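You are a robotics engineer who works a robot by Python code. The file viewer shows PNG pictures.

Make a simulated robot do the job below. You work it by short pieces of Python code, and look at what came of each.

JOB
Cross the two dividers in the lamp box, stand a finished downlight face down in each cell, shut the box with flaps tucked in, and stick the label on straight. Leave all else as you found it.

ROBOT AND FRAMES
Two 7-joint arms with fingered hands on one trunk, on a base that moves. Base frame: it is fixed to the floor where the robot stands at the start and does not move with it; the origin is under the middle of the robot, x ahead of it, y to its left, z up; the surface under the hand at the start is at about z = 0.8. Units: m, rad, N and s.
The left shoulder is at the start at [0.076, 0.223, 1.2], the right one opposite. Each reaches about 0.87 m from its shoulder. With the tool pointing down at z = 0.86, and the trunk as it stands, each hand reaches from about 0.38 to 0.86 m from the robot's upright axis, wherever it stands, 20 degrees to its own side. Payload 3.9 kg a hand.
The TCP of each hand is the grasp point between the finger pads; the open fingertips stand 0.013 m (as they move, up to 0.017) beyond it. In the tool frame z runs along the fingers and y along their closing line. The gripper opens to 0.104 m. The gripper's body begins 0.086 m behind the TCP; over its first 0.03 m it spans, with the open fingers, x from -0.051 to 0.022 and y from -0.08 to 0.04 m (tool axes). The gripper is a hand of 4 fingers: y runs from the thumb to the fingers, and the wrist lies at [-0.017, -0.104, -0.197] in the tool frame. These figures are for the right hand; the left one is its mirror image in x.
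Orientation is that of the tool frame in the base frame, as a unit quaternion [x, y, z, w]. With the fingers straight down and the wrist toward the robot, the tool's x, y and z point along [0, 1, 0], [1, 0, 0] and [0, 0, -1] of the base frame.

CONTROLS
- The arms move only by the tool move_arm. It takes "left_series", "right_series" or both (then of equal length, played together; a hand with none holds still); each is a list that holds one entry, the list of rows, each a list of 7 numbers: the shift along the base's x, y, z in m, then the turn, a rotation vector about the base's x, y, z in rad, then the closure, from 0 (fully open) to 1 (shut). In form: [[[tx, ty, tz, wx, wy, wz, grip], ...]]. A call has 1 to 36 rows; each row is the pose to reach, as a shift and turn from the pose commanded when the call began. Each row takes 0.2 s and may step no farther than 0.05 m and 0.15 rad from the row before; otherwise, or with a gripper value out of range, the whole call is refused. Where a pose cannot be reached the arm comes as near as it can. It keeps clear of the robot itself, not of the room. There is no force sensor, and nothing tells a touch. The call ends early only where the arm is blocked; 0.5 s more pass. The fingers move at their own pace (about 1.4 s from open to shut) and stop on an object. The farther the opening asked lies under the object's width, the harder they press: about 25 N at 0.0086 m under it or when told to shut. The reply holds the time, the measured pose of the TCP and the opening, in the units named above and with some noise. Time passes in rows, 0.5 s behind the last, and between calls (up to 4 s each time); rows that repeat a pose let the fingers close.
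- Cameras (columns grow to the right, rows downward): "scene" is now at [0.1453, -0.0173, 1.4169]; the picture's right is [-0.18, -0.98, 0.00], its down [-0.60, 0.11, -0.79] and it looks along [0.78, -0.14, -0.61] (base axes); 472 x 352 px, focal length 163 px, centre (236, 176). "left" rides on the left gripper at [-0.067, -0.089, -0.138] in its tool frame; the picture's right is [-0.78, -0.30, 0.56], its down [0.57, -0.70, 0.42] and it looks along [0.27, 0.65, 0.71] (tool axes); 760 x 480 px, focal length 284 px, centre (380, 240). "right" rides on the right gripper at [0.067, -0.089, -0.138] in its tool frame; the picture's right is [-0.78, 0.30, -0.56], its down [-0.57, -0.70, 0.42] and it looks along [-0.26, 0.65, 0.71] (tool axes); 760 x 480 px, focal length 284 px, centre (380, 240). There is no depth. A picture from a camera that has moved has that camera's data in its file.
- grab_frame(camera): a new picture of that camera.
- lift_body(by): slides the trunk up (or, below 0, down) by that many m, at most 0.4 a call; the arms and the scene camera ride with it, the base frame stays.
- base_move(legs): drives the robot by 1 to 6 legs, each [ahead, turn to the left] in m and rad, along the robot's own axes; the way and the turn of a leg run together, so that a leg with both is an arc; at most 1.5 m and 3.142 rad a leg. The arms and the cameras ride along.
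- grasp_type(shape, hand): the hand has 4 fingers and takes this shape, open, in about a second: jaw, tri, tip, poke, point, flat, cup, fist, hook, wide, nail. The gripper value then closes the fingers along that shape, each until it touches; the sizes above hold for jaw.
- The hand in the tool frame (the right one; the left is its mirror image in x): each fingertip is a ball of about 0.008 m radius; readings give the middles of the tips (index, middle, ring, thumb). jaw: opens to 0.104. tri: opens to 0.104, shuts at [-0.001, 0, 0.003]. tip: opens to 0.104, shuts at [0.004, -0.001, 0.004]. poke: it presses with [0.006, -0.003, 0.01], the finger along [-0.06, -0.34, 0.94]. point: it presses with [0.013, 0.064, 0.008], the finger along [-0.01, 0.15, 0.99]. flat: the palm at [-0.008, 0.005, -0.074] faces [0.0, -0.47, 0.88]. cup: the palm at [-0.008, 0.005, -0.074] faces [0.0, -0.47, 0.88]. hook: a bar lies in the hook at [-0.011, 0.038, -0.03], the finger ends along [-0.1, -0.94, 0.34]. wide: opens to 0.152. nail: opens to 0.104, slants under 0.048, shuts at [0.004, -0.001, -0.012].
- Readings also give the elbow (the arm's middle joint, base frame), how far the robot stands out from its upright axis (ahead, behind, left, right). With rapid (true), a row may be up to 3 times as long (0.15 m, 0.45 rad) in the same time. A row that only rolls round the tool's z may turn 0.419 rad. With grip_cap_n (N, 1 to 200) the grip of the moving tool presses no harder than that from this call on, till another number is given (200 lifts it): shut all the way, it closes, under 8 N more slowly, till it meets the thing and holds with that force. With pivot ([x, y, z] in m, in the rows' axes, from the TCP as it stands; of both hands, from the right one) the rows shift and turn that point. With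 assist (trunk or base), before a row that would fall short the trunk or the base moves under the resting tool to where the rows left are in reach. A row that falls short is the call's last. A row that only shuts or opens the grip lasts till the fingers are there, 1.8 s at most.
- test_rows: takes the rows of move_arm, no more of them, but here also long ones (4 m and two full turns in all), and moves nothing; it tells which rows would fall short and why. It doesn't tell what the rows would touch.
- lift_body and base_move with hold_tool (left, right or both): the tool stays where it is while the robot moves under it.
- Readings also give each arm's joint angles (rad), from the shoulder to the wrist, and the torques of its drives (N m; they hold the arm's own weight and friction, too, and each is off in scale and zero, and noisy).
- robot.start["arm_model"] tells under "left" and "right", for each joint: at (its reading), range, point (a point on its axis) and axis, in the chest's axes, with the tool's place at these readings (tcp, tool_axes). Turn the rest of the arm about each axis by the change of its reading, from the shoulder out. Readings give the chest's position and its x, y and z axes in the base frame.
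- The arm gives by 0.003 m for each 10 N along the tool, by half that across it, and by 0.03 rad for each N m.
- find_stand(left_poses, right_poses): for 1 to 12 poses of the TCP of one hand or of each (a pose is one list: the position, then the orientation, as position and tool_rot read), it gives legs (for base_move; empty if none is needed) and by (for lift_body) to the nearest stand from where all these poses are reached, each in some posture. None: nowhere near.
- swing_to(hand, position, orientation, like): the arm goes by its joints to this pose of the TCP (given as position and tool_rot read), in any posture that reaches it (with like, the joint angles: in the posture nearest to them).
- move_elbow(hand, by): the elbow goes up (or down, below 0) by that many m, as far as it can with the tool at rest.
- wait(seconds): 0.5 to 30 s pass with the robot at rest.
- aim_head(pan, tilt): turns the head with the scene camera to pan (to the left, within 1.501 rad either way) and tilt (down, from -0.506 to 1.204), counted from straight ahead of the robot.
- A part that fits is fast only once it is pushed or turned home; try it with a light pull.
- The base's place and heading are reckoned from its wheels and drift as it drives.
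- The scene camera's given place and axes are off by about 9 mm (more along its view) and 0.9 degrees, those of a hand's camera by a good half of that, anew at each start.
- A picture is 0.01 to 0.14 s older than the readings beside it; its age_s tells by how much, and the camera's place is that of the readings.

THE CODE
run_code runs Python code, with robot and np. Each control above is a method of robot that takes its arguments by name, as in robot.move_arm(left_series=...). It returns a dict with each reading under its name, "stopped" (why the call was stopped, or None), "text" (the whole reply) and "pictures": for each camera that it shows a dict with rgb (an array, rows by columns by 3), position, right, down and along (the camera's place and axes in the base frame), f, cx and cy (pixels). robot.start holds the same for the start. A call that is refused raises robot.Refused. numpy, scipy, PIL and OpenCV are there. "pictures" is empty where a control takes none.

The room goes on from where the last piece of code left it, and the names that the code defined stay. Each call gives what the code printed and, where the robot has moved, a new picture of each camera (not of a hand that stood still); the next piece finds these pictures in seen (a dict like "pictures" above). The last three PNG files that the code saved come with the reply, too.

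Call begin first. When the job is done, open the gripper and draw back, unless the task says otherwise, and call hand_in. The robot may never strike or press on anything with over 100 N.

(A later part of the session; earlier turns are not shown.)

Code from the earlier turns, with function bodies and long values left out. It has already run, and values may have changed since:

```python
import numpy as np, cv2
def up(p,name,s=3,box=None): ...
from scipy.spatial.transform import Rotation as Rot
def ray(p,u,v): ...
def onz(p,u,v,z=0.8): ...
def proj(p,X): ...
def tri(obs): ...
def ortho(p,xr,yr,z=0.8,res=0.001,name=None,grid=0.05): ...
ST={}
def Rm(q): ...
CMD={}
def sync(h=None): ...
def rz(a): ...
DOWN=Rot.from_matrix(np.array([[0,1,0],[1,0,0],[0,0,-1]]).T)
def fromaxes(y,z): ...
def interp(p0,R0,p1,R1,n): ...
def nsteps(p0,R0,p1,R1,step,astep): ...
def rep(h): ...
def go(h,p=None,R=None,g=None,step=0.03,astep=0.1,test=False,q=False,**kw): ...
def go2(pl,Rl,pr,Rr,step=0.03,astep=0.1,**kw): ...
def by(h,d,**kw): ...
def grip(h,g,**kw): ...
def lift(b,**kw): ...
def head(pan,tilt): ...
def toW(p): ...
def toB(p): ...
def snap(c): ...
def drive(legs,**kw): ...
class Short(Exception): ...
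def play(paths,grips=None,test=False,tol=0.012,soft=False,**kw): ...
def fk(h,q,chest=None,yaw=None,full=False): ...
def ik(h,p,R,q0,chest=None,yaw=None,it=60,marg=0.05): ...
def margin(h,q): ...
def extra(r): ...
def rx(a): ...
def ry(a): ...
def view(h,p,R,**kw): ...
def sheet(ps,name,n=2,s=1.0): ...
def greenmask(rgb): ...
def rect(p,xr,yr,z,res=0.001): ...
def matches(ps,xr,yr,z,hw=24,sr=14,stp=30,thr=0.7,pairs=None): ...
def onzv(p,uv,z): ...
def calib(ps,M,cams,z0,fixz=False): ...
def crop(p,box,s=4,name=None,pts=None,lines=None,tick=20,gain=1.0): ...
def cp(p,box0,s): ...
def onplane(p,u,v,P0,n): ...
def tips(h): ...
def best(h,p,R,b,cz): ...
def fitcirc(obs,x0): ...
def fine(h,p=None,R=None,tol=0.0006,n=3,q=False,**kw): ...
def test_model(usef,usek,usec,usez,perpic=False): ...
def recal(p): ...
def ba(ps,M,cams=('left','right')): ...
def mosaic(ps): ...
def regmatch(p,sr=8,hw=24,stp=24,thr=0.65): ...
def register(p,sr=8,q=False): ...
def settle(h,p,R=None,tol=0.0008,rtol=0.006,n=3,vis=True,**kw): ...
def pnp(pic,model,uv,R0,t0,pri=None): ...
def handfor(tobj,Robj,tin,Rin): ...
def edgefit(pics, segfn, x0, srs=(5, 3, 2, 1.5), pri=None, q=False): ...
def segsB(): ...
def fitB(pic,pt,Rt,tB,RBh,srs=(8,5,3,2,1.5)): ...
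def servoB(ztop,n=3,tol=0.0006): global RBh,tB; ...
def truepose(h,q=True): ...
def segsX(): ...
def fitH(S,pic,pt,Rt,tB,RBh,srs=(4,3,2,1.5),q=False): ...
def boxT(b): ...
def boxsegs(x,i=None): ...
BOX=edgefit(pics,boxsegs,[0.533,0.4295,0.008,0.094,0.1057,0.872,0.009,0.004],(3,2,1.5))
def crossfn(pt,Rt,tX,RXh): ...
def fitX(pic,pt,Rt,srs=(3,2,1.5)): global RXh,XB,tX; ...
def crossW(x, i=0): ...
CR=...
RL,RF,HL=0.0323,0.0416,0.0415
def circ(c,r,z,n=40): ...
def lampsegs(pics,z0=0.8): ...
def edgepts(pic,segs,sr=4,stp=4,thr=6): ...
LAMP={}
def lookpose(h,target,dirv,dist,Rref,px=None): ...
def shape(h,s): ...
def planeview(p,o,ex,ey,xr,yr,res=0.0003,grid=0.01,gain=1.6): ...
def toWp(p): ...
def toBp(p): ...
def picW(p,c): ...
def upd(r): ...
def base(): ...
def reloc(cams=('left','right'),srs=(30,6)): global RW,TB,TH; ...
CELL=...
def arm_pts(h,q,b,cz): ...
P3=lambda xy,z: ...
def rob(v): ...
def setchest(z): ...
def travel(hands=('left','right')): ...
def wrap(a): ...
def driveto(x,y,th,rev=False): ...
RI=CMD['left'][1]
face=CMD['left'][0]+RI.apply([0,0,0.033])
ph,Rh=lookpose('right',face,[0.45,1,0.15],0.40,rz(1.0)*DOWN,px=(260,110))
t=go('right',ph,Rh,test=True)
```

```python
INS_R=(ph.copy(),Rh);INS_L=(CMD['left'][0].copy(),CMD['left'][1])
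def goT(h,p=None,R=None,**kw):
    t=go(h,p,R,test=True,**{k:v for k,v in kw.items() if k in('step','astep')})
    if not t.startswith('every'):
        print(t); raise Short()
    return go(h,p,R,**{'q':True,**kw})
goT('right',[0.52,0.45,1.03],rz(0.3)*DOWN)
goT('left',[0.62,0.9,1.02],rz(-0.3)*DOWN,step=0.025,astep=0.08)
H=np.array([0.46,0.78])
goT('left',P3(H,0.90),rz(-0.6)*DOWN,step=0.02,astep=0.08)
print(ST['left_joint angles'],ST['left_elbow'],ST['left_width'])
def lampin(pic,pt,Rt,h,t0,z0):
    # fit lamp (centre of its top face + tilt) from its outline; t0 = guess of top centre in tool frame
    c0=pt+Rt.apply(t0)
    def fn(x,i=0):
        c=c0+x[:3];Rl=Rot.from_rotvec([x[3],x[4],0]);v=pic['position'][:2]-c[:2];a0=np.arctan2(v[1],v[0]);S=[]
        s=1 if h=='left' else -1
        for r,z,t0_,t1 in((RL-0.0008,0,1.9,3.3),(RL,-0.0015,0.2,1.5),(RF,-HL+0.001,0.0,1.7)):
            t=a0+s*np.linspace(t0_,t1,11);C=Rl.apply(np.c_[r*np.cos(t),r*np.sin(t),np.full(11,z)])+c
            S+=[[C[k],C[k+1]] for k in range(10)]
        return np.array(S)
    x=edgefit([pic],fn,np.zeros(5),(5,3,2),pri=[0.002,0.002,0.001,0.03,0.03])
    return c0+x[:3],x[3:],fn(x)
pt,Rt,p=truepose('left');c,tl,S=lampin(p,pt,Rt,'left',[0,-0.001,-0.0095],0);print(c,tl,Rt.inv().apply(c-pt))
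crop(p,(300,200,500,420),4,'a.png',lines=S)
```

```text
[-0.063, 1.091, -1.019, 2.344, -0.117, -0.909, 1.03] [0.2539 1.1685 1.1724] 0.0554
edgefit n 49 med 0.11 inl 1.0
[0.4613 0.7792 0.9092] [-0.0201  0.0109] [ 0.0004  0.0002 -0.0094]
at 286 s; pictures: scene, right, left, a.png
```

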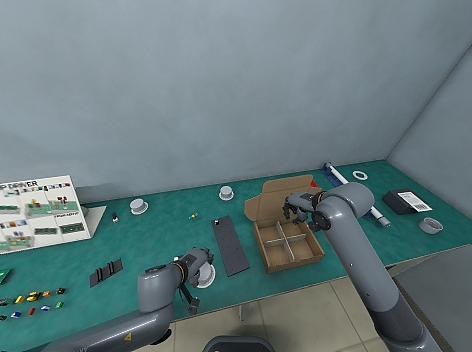

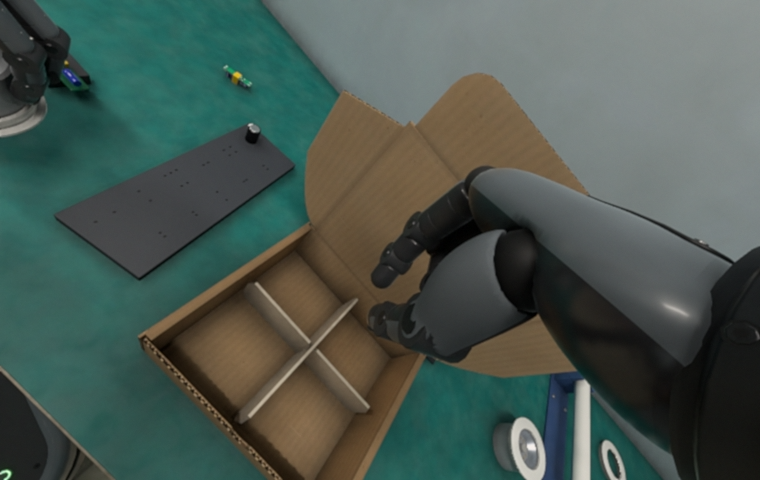

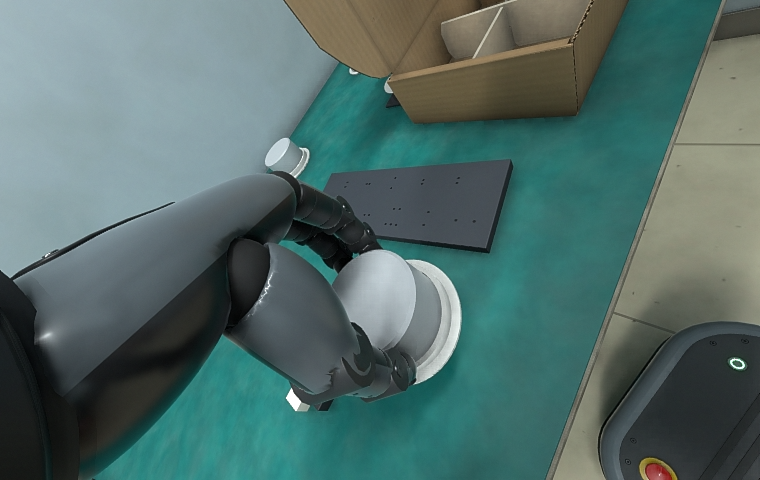

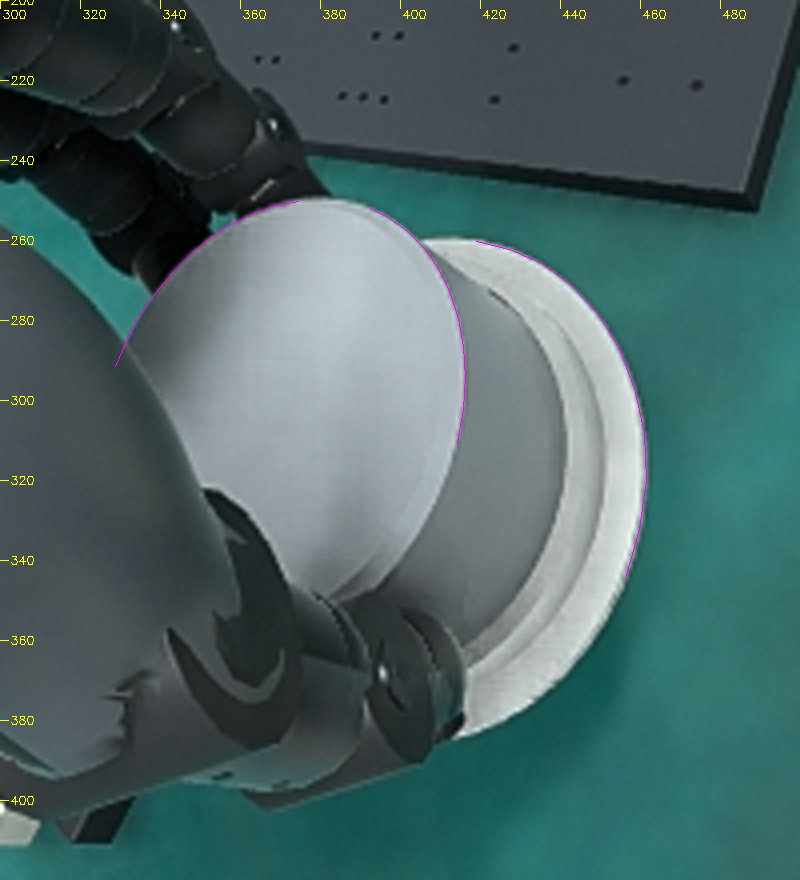

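```python
def zfix(h):
    pt,Rt,p=truepose(h); return pt
goT('left',P3(H,0.838),step=0.012)
z=zfix('left')[2];by('left',[0,0,0.832-z],step=0.003)
grip('left',0.2)
by('left',[0,0,0.07],step=0.015,q=True)
goT('left',[0.62,1.0,0.98],rz(0.0)*DOWN)
RP=rz(0.7)*DOWN
goT('right',[0.5,0.62,0.98],rz(0.6)*DOWN,g=0.15)
goT('right',P3(H,0.91),RP)
pt,Rt,p=truepose('right',q=False)
Hc=edgefit([p],lampsegs([p]),H,(5,3,2));print(Hc,ST['right_fingertips'],ST['right_joint angles'])
crop(p,(180,200,460,450),3.5,'a.png',lines=lampsegs([p])(Hc,0),pts=tips('right'))
```

```text
left pos [0.4585 0.7798 0.8329] err mm [-1.5 -0.2  0. ] roterr [-0.01   0.002 -0.005] w 0.0551 t 288.7
left pos [0.4585 0.7799 0.8327] err mm [-1.5 -0.1 -0.2] roterr [-0.008  0.004 -0.003] w 0.0838 t 290.2
reg n 103 dp mm [ 0.5 -0.7  1.2] med 0.22
edgefit n 84 med 0.25 inl 0.99
[0.4604 0.7803] [[0.0113, 0.0509, 0.0042], [-0.0112, -0.0042, -0.0467], [-0.03, -0.0079, -0.0543], [-0.0003, -0.0528, 0.0034]] [0.141, 0.213, -1.148, 1.95, 0.003, -1.197, 0.349]
at 298 s; pictures: scene, right, left, a.png
```

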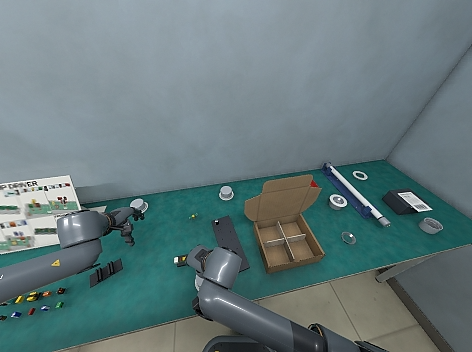

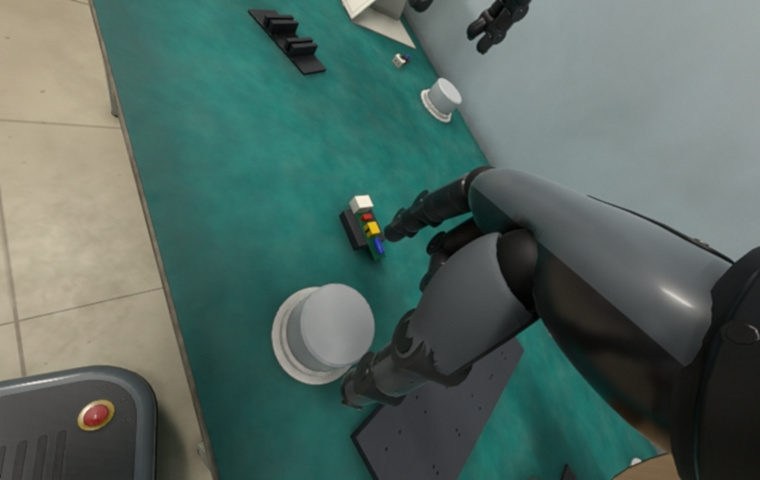

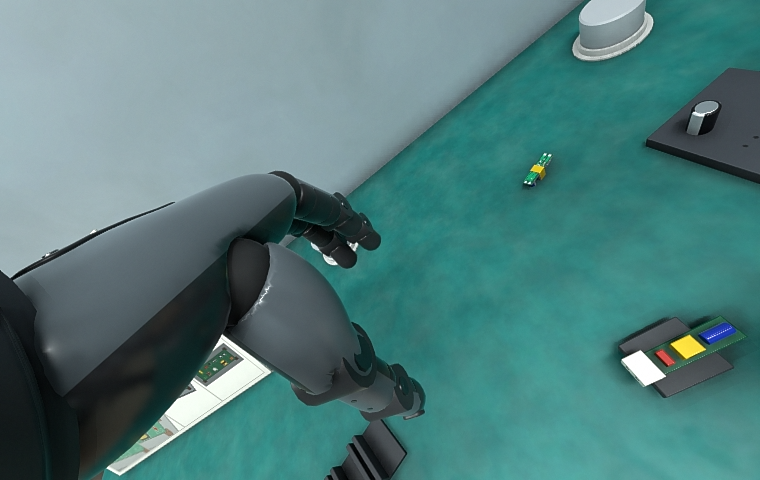

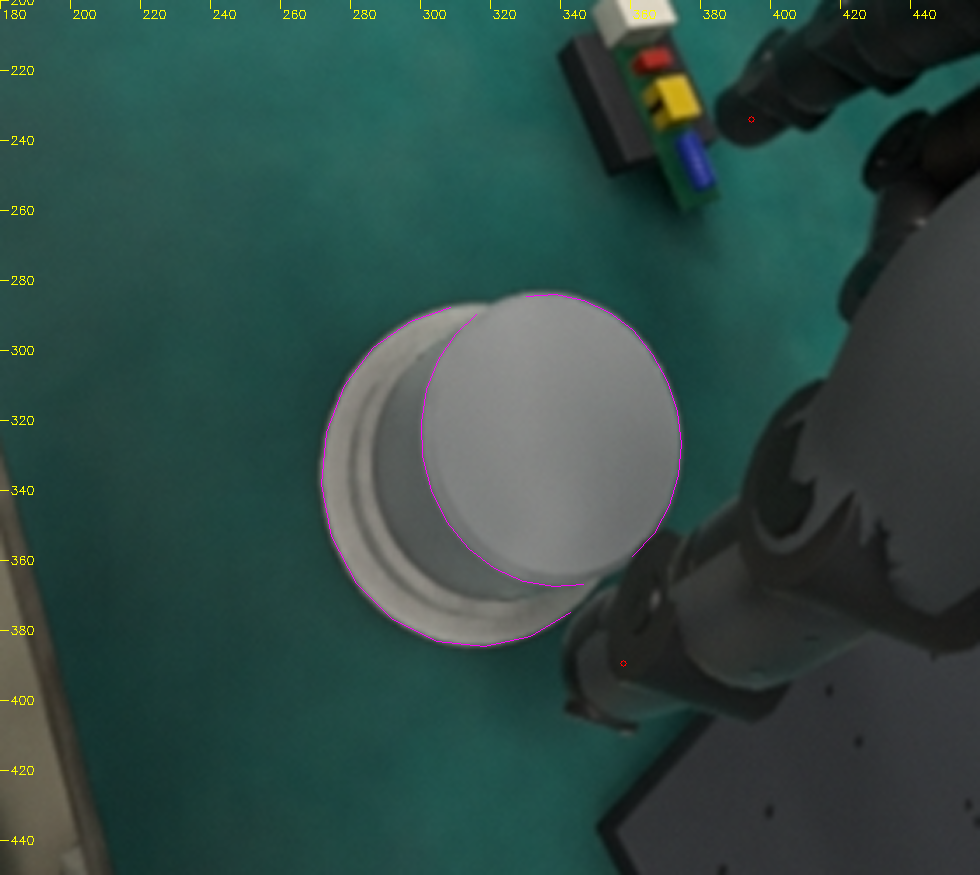

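```python
def picktip(h,c,R,z=0.8365,zapp=0.87,cap=15):
    s=1 if h=='right' else -1
    t=np.r_[c,0]-R.apply([0.005*s,-0.0008,0]);
    settle(h,[t[0],t[1],zapp],R,n=2,step=0.02)
    by(h,[0,0,z-zapp],step=0.01,q=True)
    pt,Rt,p=truepose(h);print('at',np.round((pt-[t[0],t[1],z])*1000,1))
    grip(h,0.55,grip_cap_n=cap);upd(robot.wait(seconds=0.5));print(ST[h+'_width'],ST[h+'_fingertips'])
    by(h,[0,0,0.012],step=0.004,q=True);upd(robot.wait(seconds=1.0))
    pt,Rt,p=truepose(h);c,tl,S=lampin(p,pt,Rt,h,[0.005*s,-0.0008,z-0.8415],0);tin=Rt.inv().apply(c-pt)
    print('lamp',c,'tilt',tl,'in hand',tin,ST[h+'_width'],ST[h+'_fingertips'])
    return tin,p,S
tin,p,S=picktip('right',Hc,RP)
crop(p,(250,200,470,420),4,'a.png',lines=S,gain=1.3)
```

```text
settled right [0.4631 0.7771 0.8695] err mm [-1.1  0.1 -0.5] rot [ 0.003 -0.005 -0.001] n 2
at [-0.8  1.  -0.2]
right pos [0.4629 0.7786 0.8346] err mm [-1.4  1.6 -1.9] roterr [ 0.003 -0.007 -0.001] w 0.0599 t 302.3
0.0588 [[0.0098, 0.0367, 0.0048], [-0.0104, -0.0035, -0.0551], [-0.0299, -0.0061, -0.0624], [-0.001, -0.0362, 0.003]]
edgefit n 46 med 0.16 inl 1.0
lamp [0.4624 0.782  0.8537] tilt [-0.003   0.0115] in hand [ 0.0046  0.0018 -0.0059] 0.0582 [[0.0098, 0.0367, 0.0048], [-0.0112, -0.0027, -0.0572], [-0.0302, -0.0051, -0.0642], [-0.001, -0.0362, 0.003]]
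at 305 s; pictures: scene, right, a.png
```

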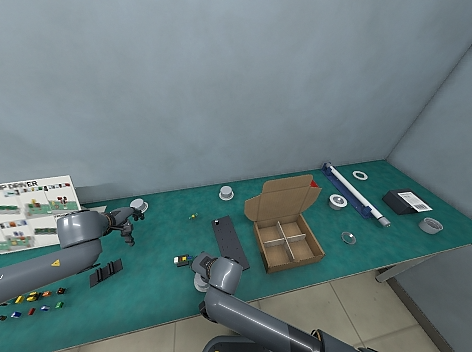

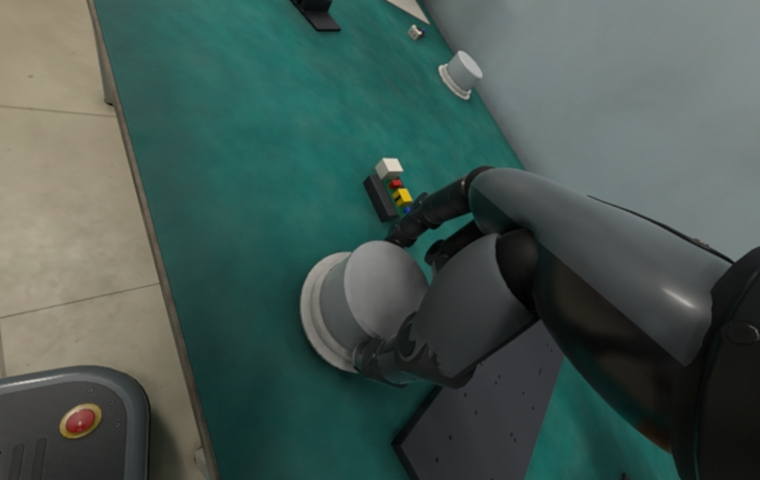

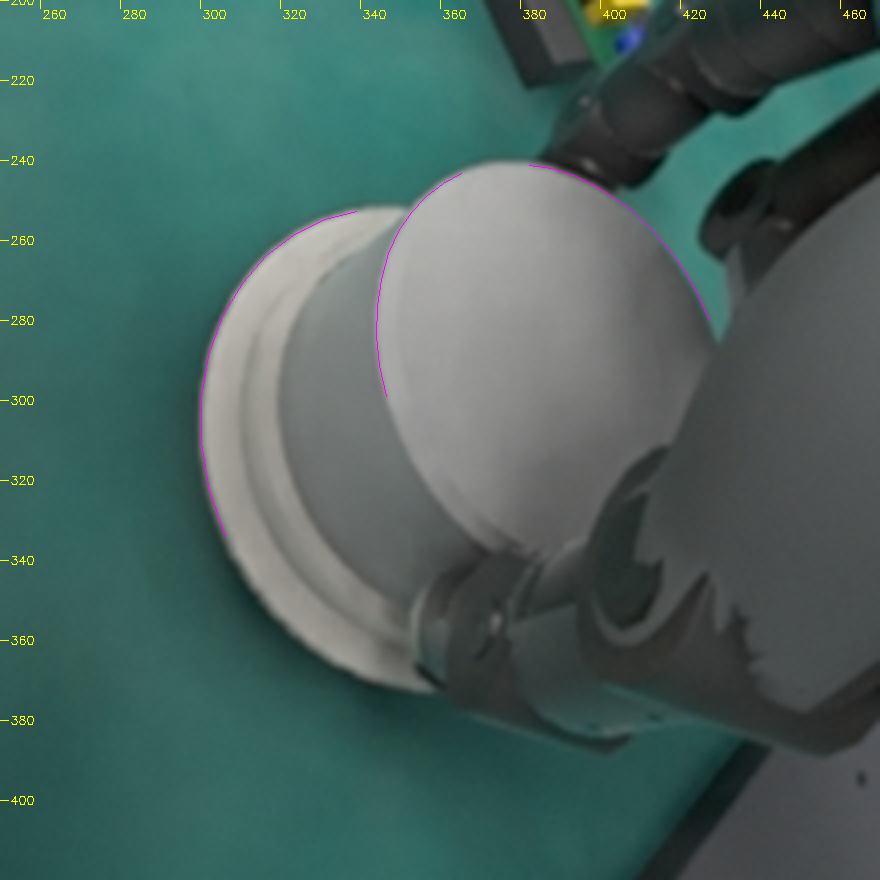

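```python
by('right',[0,0,0.08],step=0.015,q=True)
RC=rz(-0.975)*DOWN
goT('right',[0.52,0.55,0.93],rz(-0.2)*DOWN,step=0.02,astep=0.08)
def lamptcp(c,ztop,R,tin): return np.r_[c,ztop]-R.apply(tin)
goT('right',lamptcp(CELL['RR']-[0.04,0],0.93,RC,tin),RC,step=0.02,astep=0.08)
print(ST['right_joint angles'],ST['right_elbow'])
pt,Rt,p=truepose('right',q=False);c,tl,S=lampin(p,pt,Rt,'right',tin,0);tin=Rt.inv().apply(c-pt);print(c,tl,tin)
OBS_L=([0.57,0.72,1.0],rz(-1.1)*ry(-0.2)*DOWN)
goT('left',*OBS_L,g=0.8);pl=register(snap('left'))
crop(pl,(380,0,760,300),3.5,'a.png',gain=1.3)
```

```text
[-0.014, 0.195, -0.367, 1.869, -0.415, -1.518, 1.131] [0.1273 0.4407 1.043 ]
register: too few 0
edgefit n 46 med 0.18 inl 1.0
[0.5416 0.3762 0.9296] [0.0279 0.008 ] [ 0.0046  0.001  -0.0066]
reg n 31 dp mm [ 1.4  1.  -0.2] med 0.18
at 315 s; pictures: scene, right, left, a.png
```

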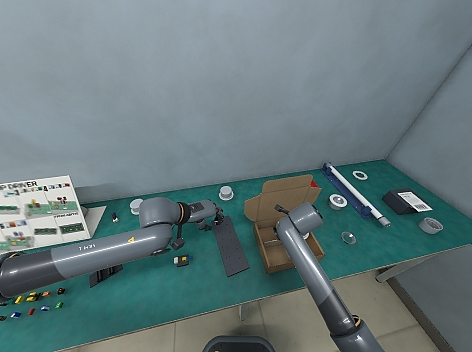

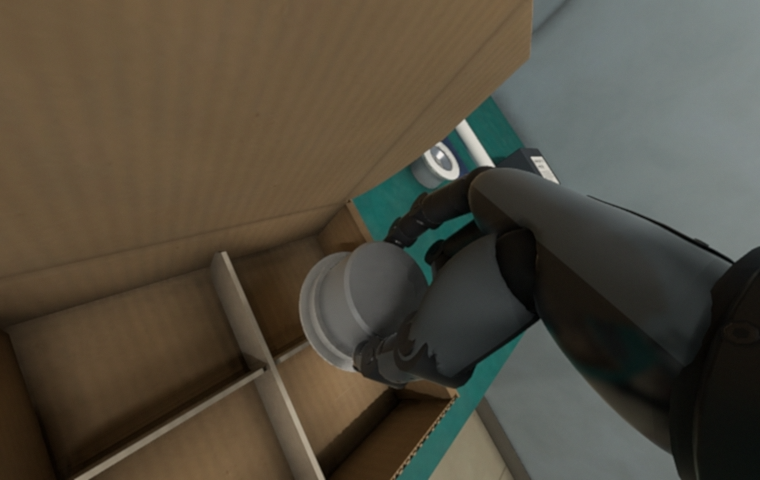

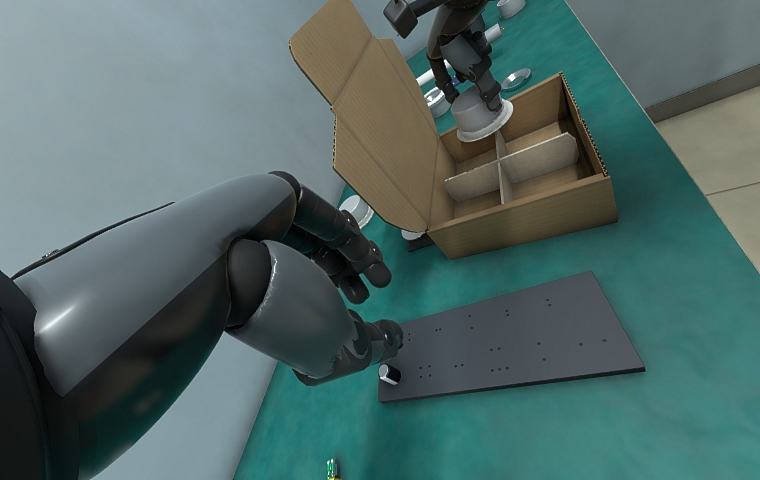

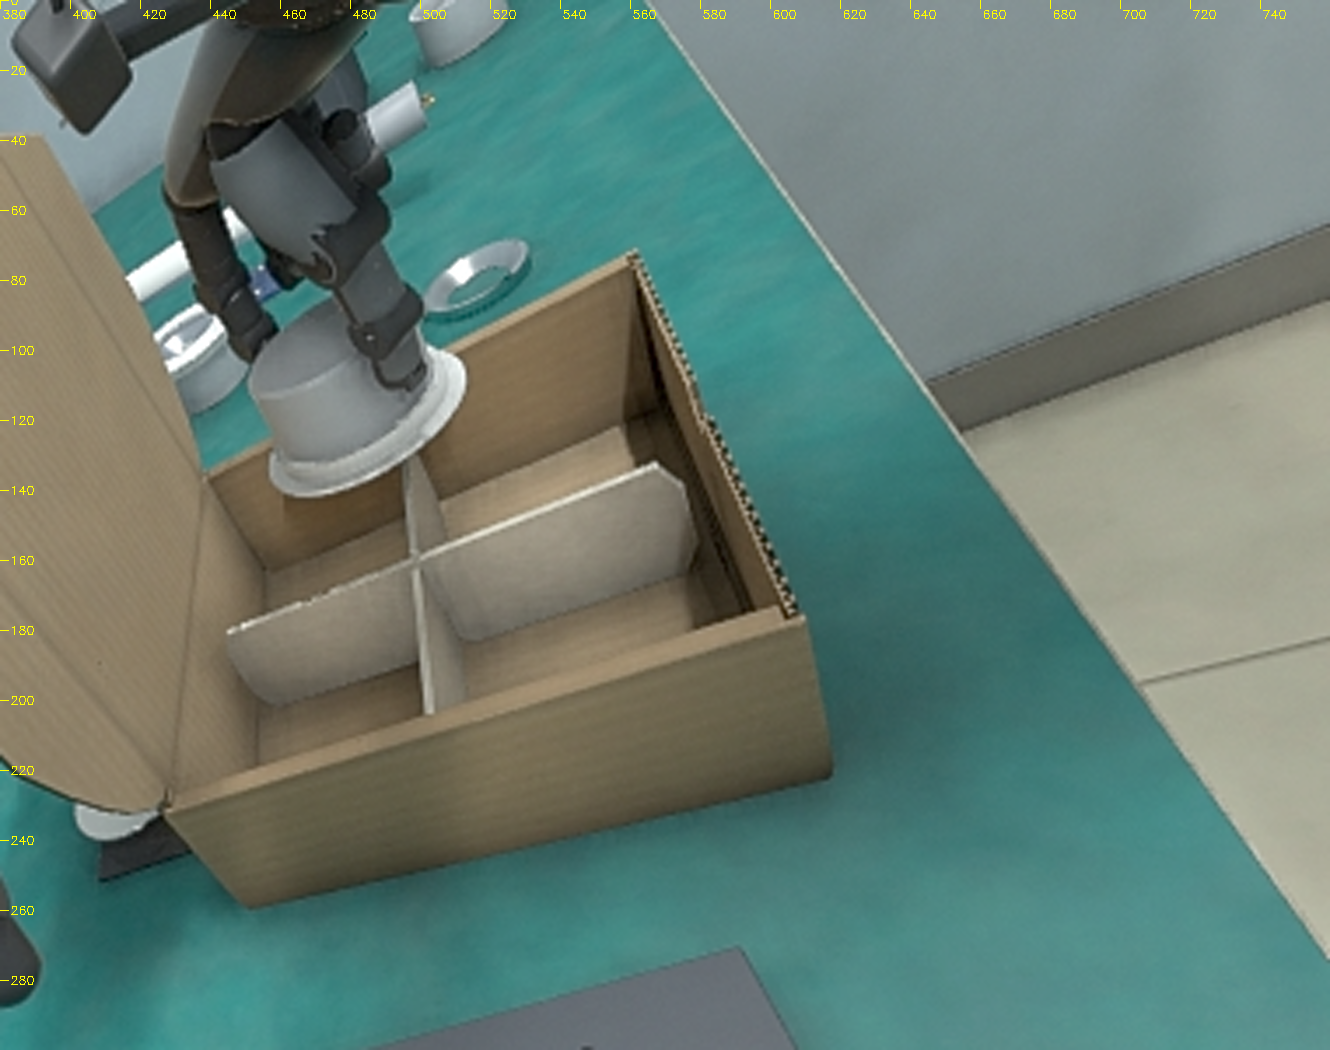

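```python
def lampworld(h,tin):
    return ST[h+'_position']+Rm(ST[h+'_tool_rot']).apply(tin)
def fitlampside(pic,c):
    def fn(x,i):
        return lampsegs([pic],x[2]-HL)(x,0)[[*range(12,36)]]
    return edgefit([pic],fn,c,(2.5,1.5),pri=[0.002,0.002,0.002])
settle('right',lamptcp(CELL['RR'],0.905,RC,tin),RC,vis=False,n=1,step=0.01,tol=0.0012)
c=lampworld('right',tin);pl=register(snap('left'));pr=snap('right')
c2=fitlampside(pl,c);print(c,c2)
c3,tl,S=lampin(pr,ST['right_position'],Rm(ST['right_tool_rot']),'right',tin,0);print(c3,tl)
crop(pl,(380,20,560,200),5,'a.png',gain=1.3,lines=[circ(c,RF,c[2]-HL+0.001)])
crop(pr,(150,130,480,440),3,'b.png',gain=1.6,lines=list(crossW(CR))+list(boxsegs(BOX)))
```

```text
settled right [0.5805 0.3753 0.8984] err mm [ 1.4 -0.1  0. ] rot [-0.001  0.002 -0.003] n 1
reg n 36 dp mm [-0.2 -0.8  0.8] med 0.21
edgefit n 25 med 0.27 inl 0.88
[0.5849 0.377  0.905 ] [0.5851 0.378  0.9049]
edgefit n 45 med 0.2 inl 1.0
[0.5854 0.3768 0.9062] [ 0.0298 -0.001 ]
at 317 s; pictures: scene, right, a.png, b.png
```

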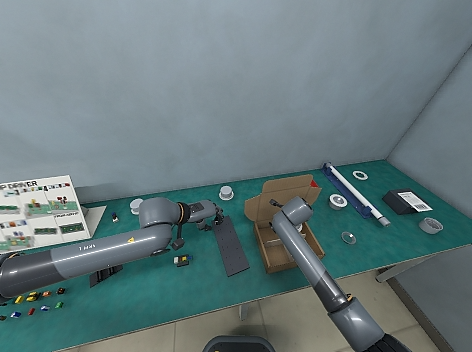

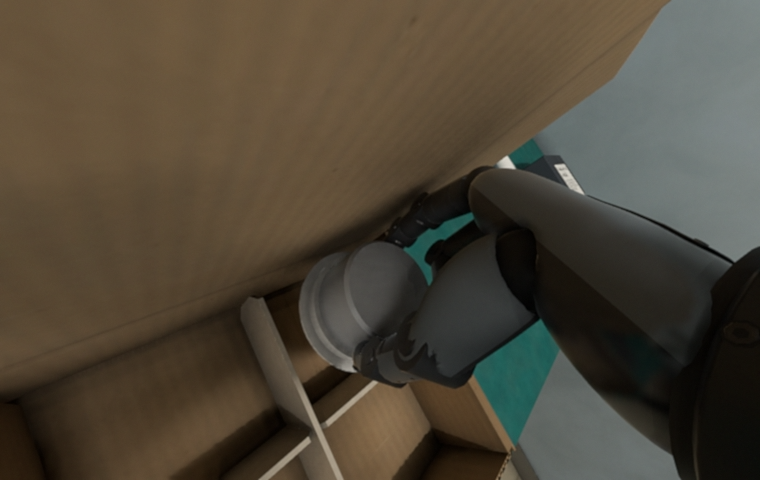

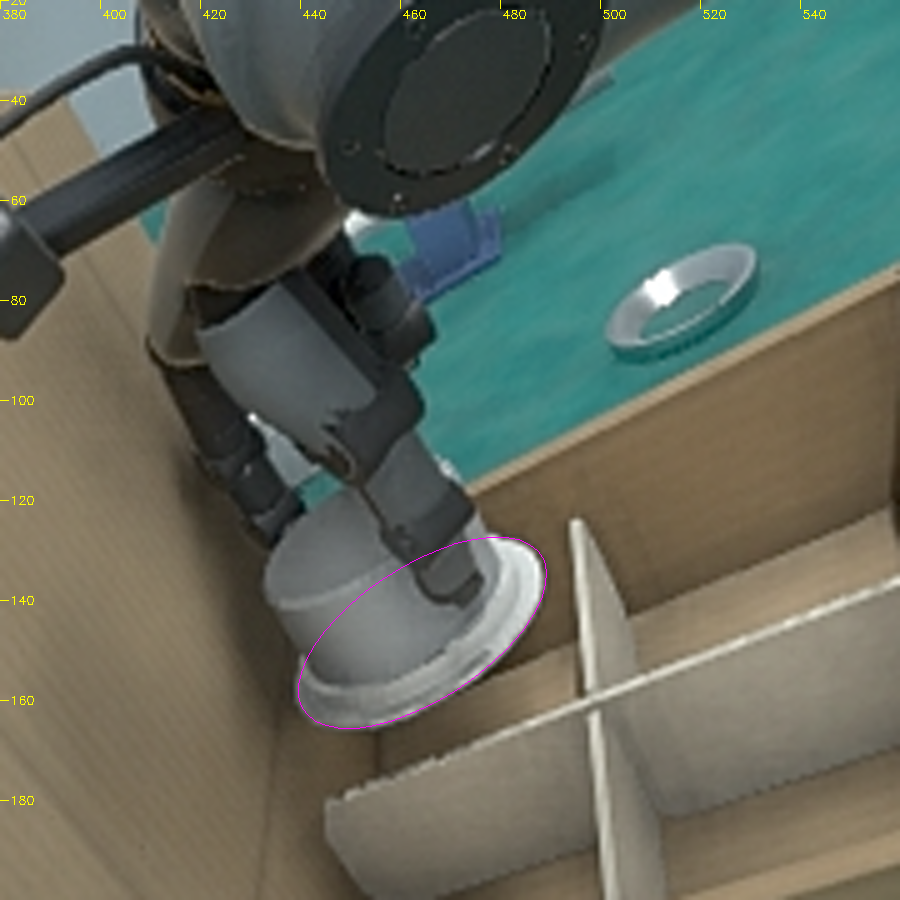

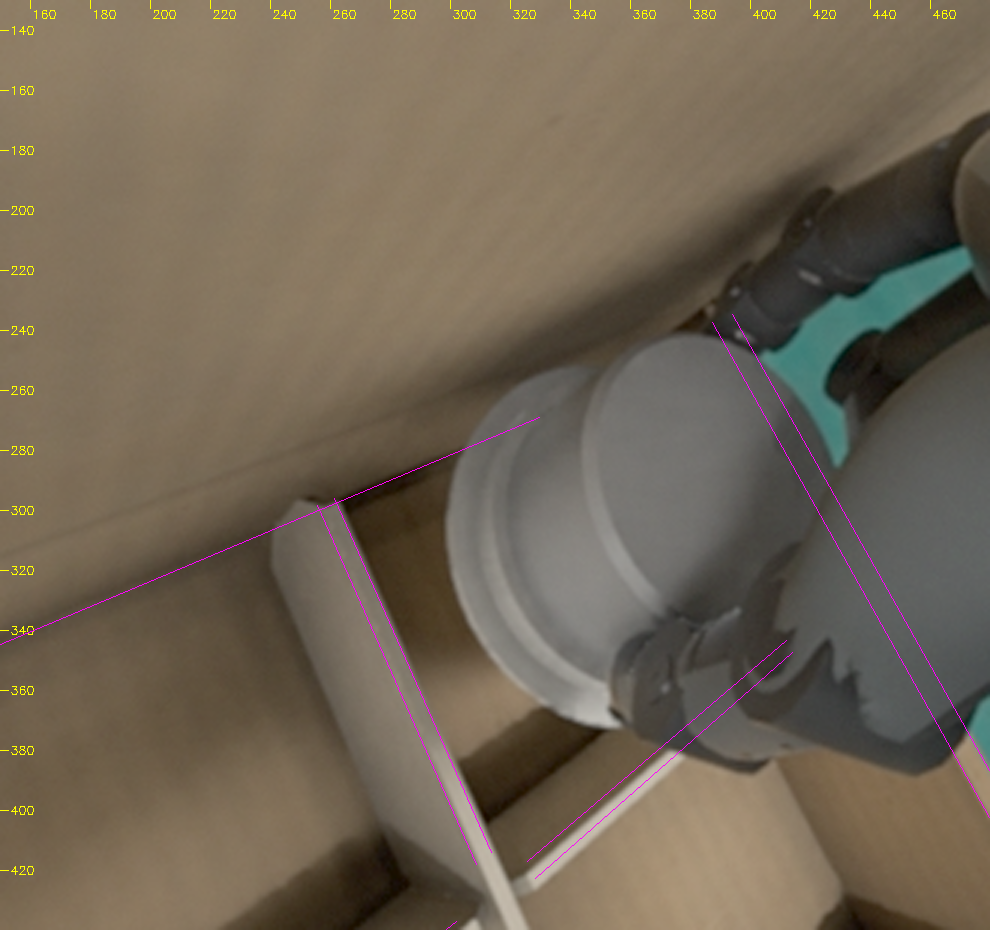

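```python
def lower(h,tin,zt,obs,steps=(0.885,0.862,0.850),q=False):
    ims=[]
    for z in steps:
        c=lampworld(h,tin);by(h,[0,0,z-c[2]],step=0.005,q=True)
        pr=snap(h);c3,tl,S=lampin(pr,ST[h+'_position'],Rm(ST[h+'_tool_rot']),h,tin,0)
        ti=Rm(ST[h+'_tool_rot']).inv().apply(c3-ST[h+'_position'])
        print(c3,'tilt',tl,'inhand',ti,'err',np.round((ST[h+'_position']-CMD[h][0])*1000,1),ST[h+'_joint torques'][:4])
        if obs: ims.append(snap(obs))
        if np.linalg.norm(tl)>0.1 or np.linalg.norm(ti-tin)>0.004: print('SNAG?');break
    return ims
by('right',[-0.0022,0,0])
ims=lower('right',tin,0.8445,'left')
sheet([crop(q,(380,40,620,260),2.6,gain=1.3) for q in ims],'a.png',3)
```

```text
right pos [0.5778 0.3748 0.8998] err mm [ 0.8 -0.5  1.4] roterr [-0.     0.004 -0.003] w 0.0584 t 317.0
edgefit n 46 med 0.18 inl 1.0
[0.5855 0.3788 0.8829] tilt [ 0.0236 -0.0012] inhand [ 0.0069  0.0008 -0.0072] err [ 2.3  0.2 -1.2] [11.48, 0.23, 2.61, 8.21]
edgefit n 41 med 0.18 inl 0.95
[0.584  0.3787 0.8639] tilt [ 0.029 -0.001] inhand [ 0.0065  0.0009 -0.0067] err [1.2 0.5 0.6] [11.41, 0.23, 2.68, 7.98]
edgefit n 38 med 0.16 inl 0.92
[0.5844 0.3775 0.8492] tilt [0.0287 0.0019] inhand [ 0.0059  0.0013 -0.0063] err [ 1.8 -0.1  0.1] [11.21, -0.45, 2.77, 8.08]
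at 321 s; pictures: scene, right, a.png
```

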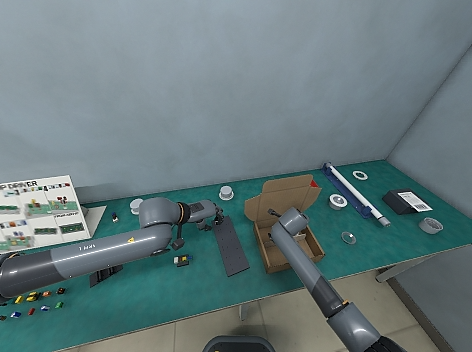

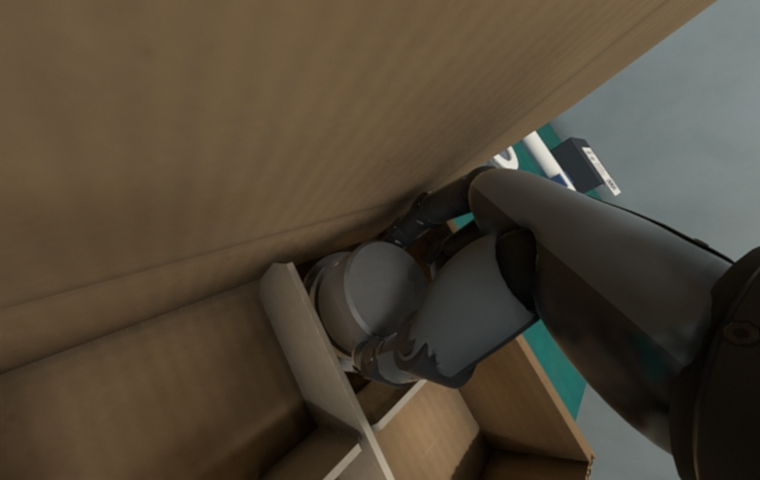

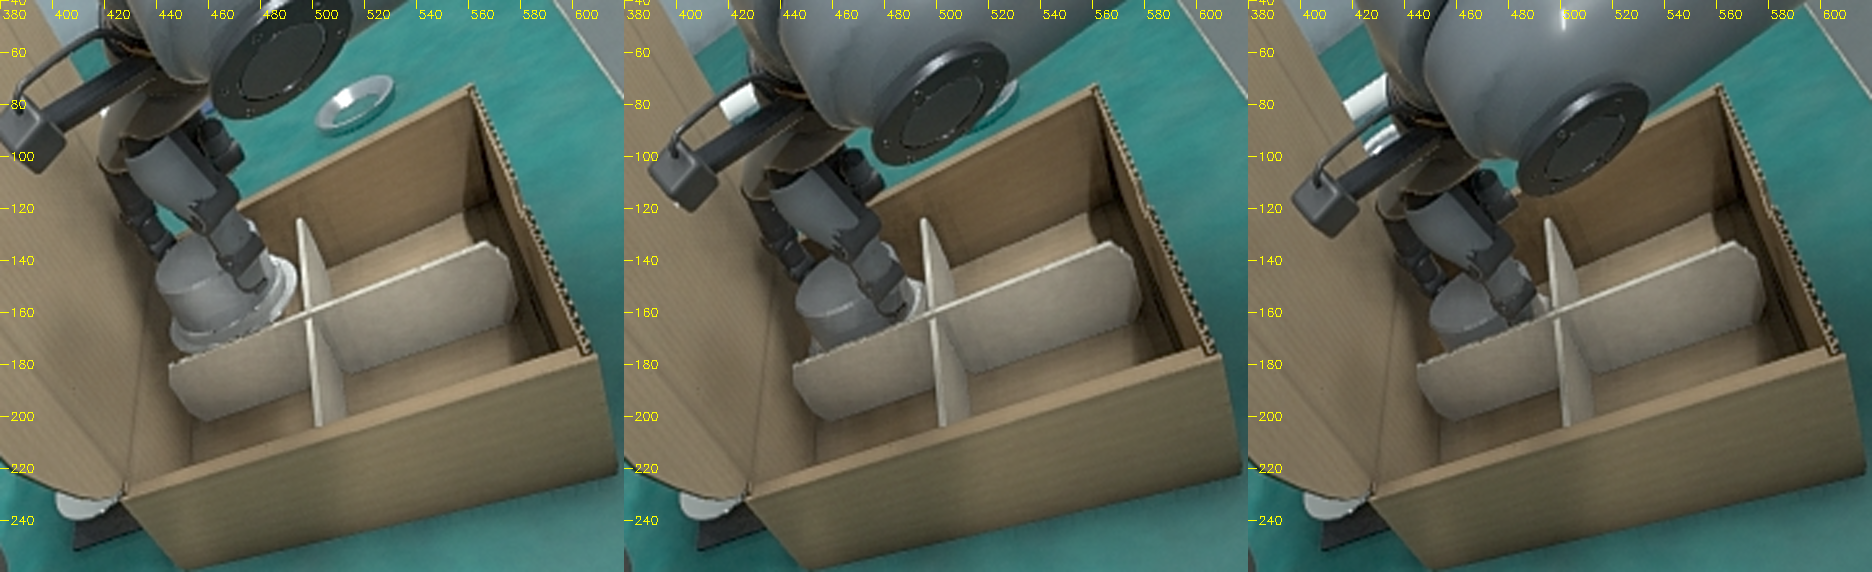

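```python
by('right',[-0.0007,0,-0.003],step=0.002);print(ST['right_joint torques'])
by('right',[0,0,-0.0022],step=0.002);print(ST['right_joint torques'])
grip('right',0.375);upd(robot.wait(seconds=0.5));print(ST['right_width'],ST['right_fingertips'])
i1=snap('left')
by('right',[0,0,0.02],step=0.005);i2=snap('left')
by('right',[-0.004,0,0.03],step=0.008,q=True)
by('right',[-0.04,0,0.04],step=0.015,q=True);i3=snap('left')
sheet([crop(q,(380,40,620,260),2.6,gain=1.3) for q in(i1,i2,i3)],'a.png',3)
```

```text
right pos [0.579  0.3744 0.8406] err mm [ 2.8 -1.   0.8] roterr [-0.002  0.004 -0.003] w 0.0584 t 321.4
[10.62, -0.76, 2.11, 8.18, -1.64, 0.35, 0.09]
right pos [0.5775 0.3756 0.8378] err mm [1.3 0.2 0.2] roterr [-0.001  0.002 -0.003] w 0.0578 t 322.3
[10.85, -0.77, 2.25, 7.61, -1.48, 0.34, 0.03]
right pos [0.5775 0.3757 0.8379] err mm [1.3 0.3 0.3] roterr [ 0.001  0.003 -0.003] w 0.0673 t 323.4
0.0679 [[0.0108, 0.0388, 0.005], [-0.0113, -0.0032, -0.0466], [-0.0299, -0.0062, -0.0551], [-0.0001, -0.0409, 0.0024]]
right pos [0.5775 0.3754 0.8574] err mm [ 1.3  0.  -0.2] roterr [-0.     0.004 -0.003] w 0.068 t 325.0
at 328 s; pictures: scene, right, a.png
```

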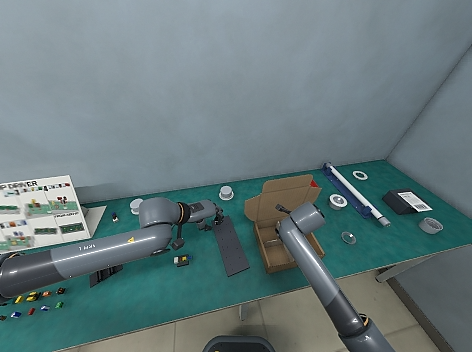

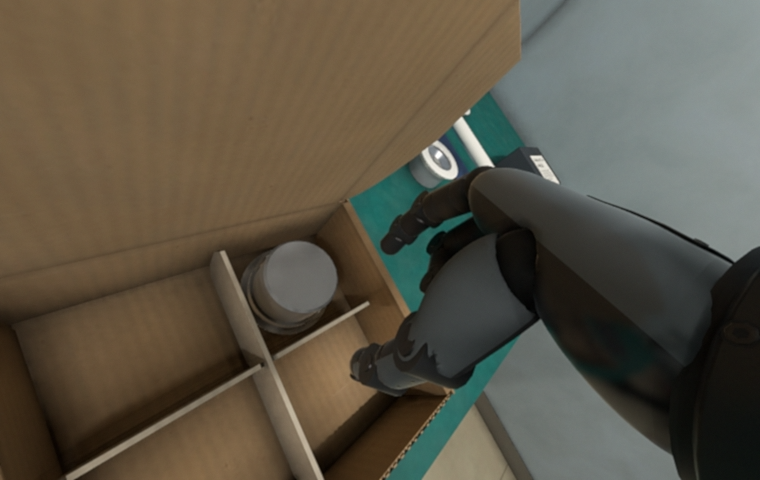

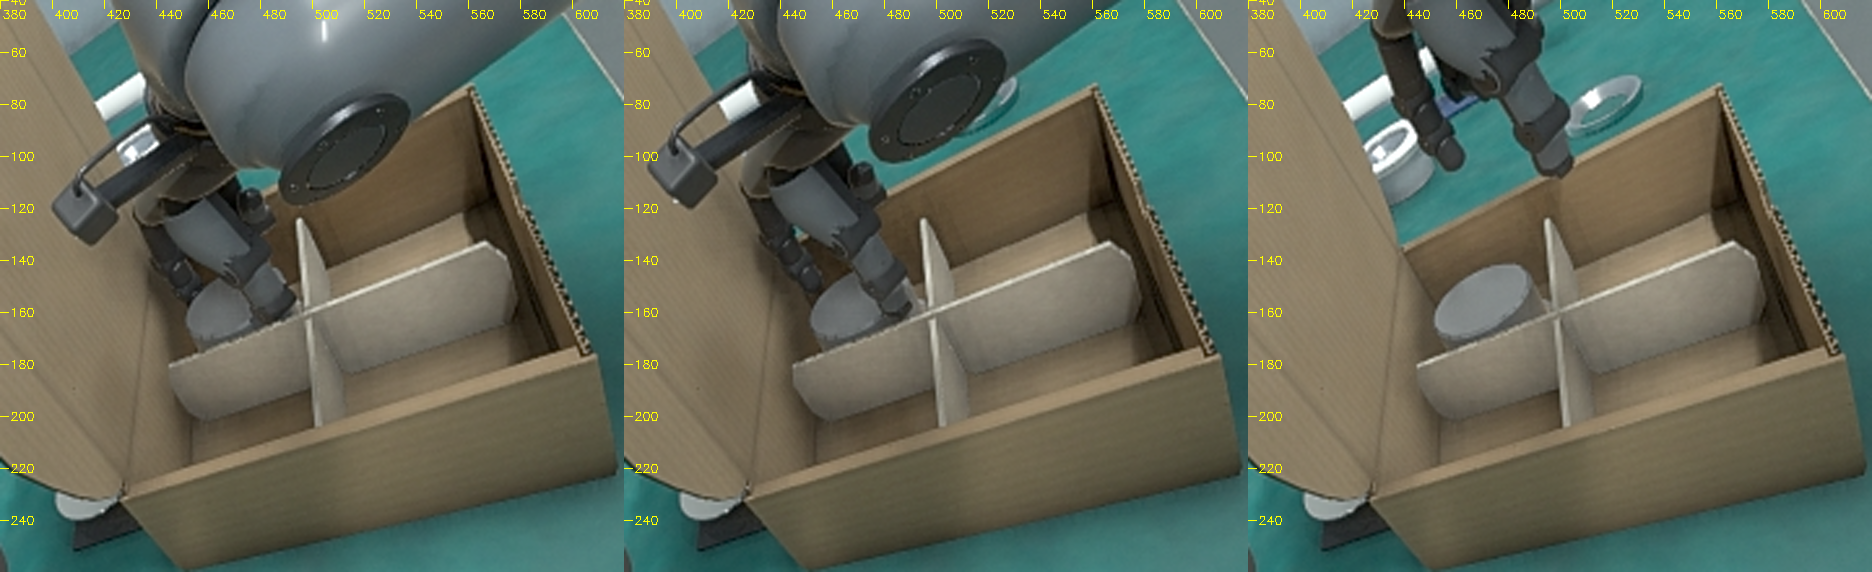

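```python
goT('right',[0.52,0.33,1.10],rz(-0.4)*DOWN)
goT('left',[0.64,0.98,1.09],rz(0.0)*DOWN,g=0.15)
setchest(1.22)
def picktri(h,k,R):
    goT(h,P3(LAMP[k],0.92),R)
    p=settle(h,P3(LAMP[k],0.90),R,n=1)
    LAMP[k]=edgefit([p],lampsegs([p]),LAMP[k],(3,2));print(LAMP[k])
    settle(h,P3(LAMP[k],0.865),R,n=1)
    by(h,[0,0,0.8325-0.865],step=0.012)
    grip(h,0.55,grip_cap_n=15);upd(robot.wait(seconds=0.5));print(ST[h+'_width'],ST[h+'_fingertips'])
    by(h,[0,0,0.02],step=0.007,q=True)
    by(h,[-0.02,0,0.07],step=0.015,q=True);print(ST[h+'_width'])
picktri('left',1,rz(0.1)*DOWN)
```

```text
register: too few 3
register: too few 3
settled left [0.8748 1.1127 0.8982] err mm [-0.5  1.3 -1.8] rot [-0.001 -0.002  0.   ] n 1
edgefit n 86 med 0.15 inl 0.99
[0.8753 1.1109]
register: too few 1
register: too few 1
settled left [0.8759 1.1112 0.8643] err mm [ 0.6  0.3 -0.7] rot [-0.001 -0.002  0.002] n 1
left pos [0.8746 1.1118 0.8327] err mm [-0.6  0.9  0.2] roterr [-0.001 -0.002  0.   ] w 0.0884 t 341.3
left pos [0.8746 1.1114 0.8326] err mm [-0.7  0.6  0.1] roterr [-0.    -0.     0.002] w 0.0557 t 342.8
0.0553 [[-0.0109, 0.037, 0.0034], [0.0111, 0.0339, 0.0042], [0.0305, -0.006, -0.0632], [0.0001, -0.0364, 0.003]]
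0.0553
at 346 s; pictures: scene, right, left
```

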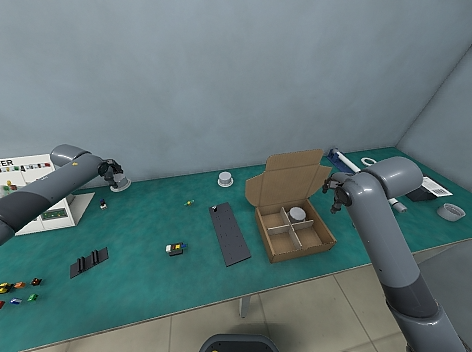

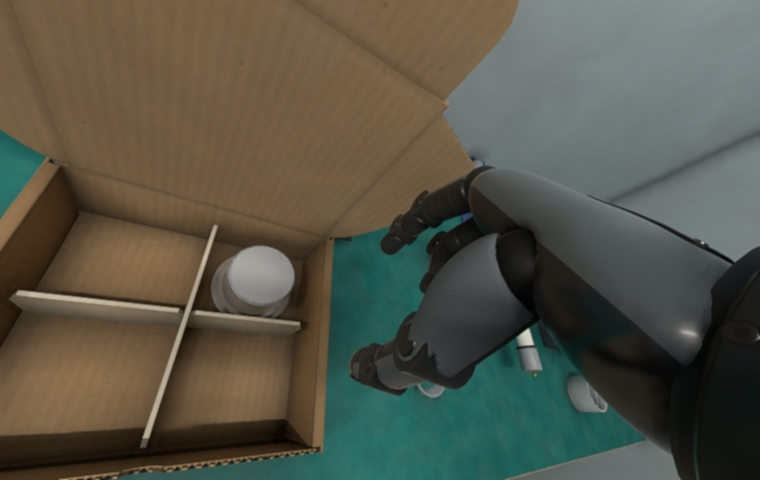

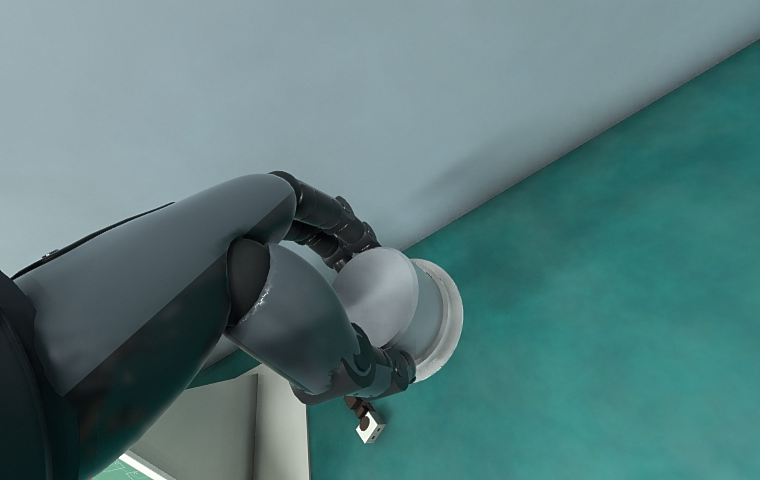

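```python
def inspect_left(name):
    goT('left',[0.66,0.9,1.03],rz(-0.2)*DOWN,step=0.025)
    lift(1.33-ST['chest position'][2],hold_tool='right')
    goT('left',[0.64,0.85,1.16],rx(-0.65)*rz(-0.35)*DOWN,step=0.025,astep=0.08)
    goT('right',[0.52,0.45,1.04],rz(0.3)*DOWN,g=0.9)
    p=view('right',*INS_R)
    face=CMD['left'][0]+CMD['left'][1].apply([0,0,0.033]);u,v=proj(p,face).astype(int)
    crop(p,(u-50,max(0,v-50),u+50,v+50),7,name,gain=1.5)
    goT('right',[0.52,0.45,1.03],rz(0.3)*DOWN)
    goT('left',[0.62,0.9,1.02],rz(-0.3)*DOWN,step=0.025,astep=0.08)
inspect_left('a.png')
```

```text
at 363 s; pictures: scene, right, left, a.png
```

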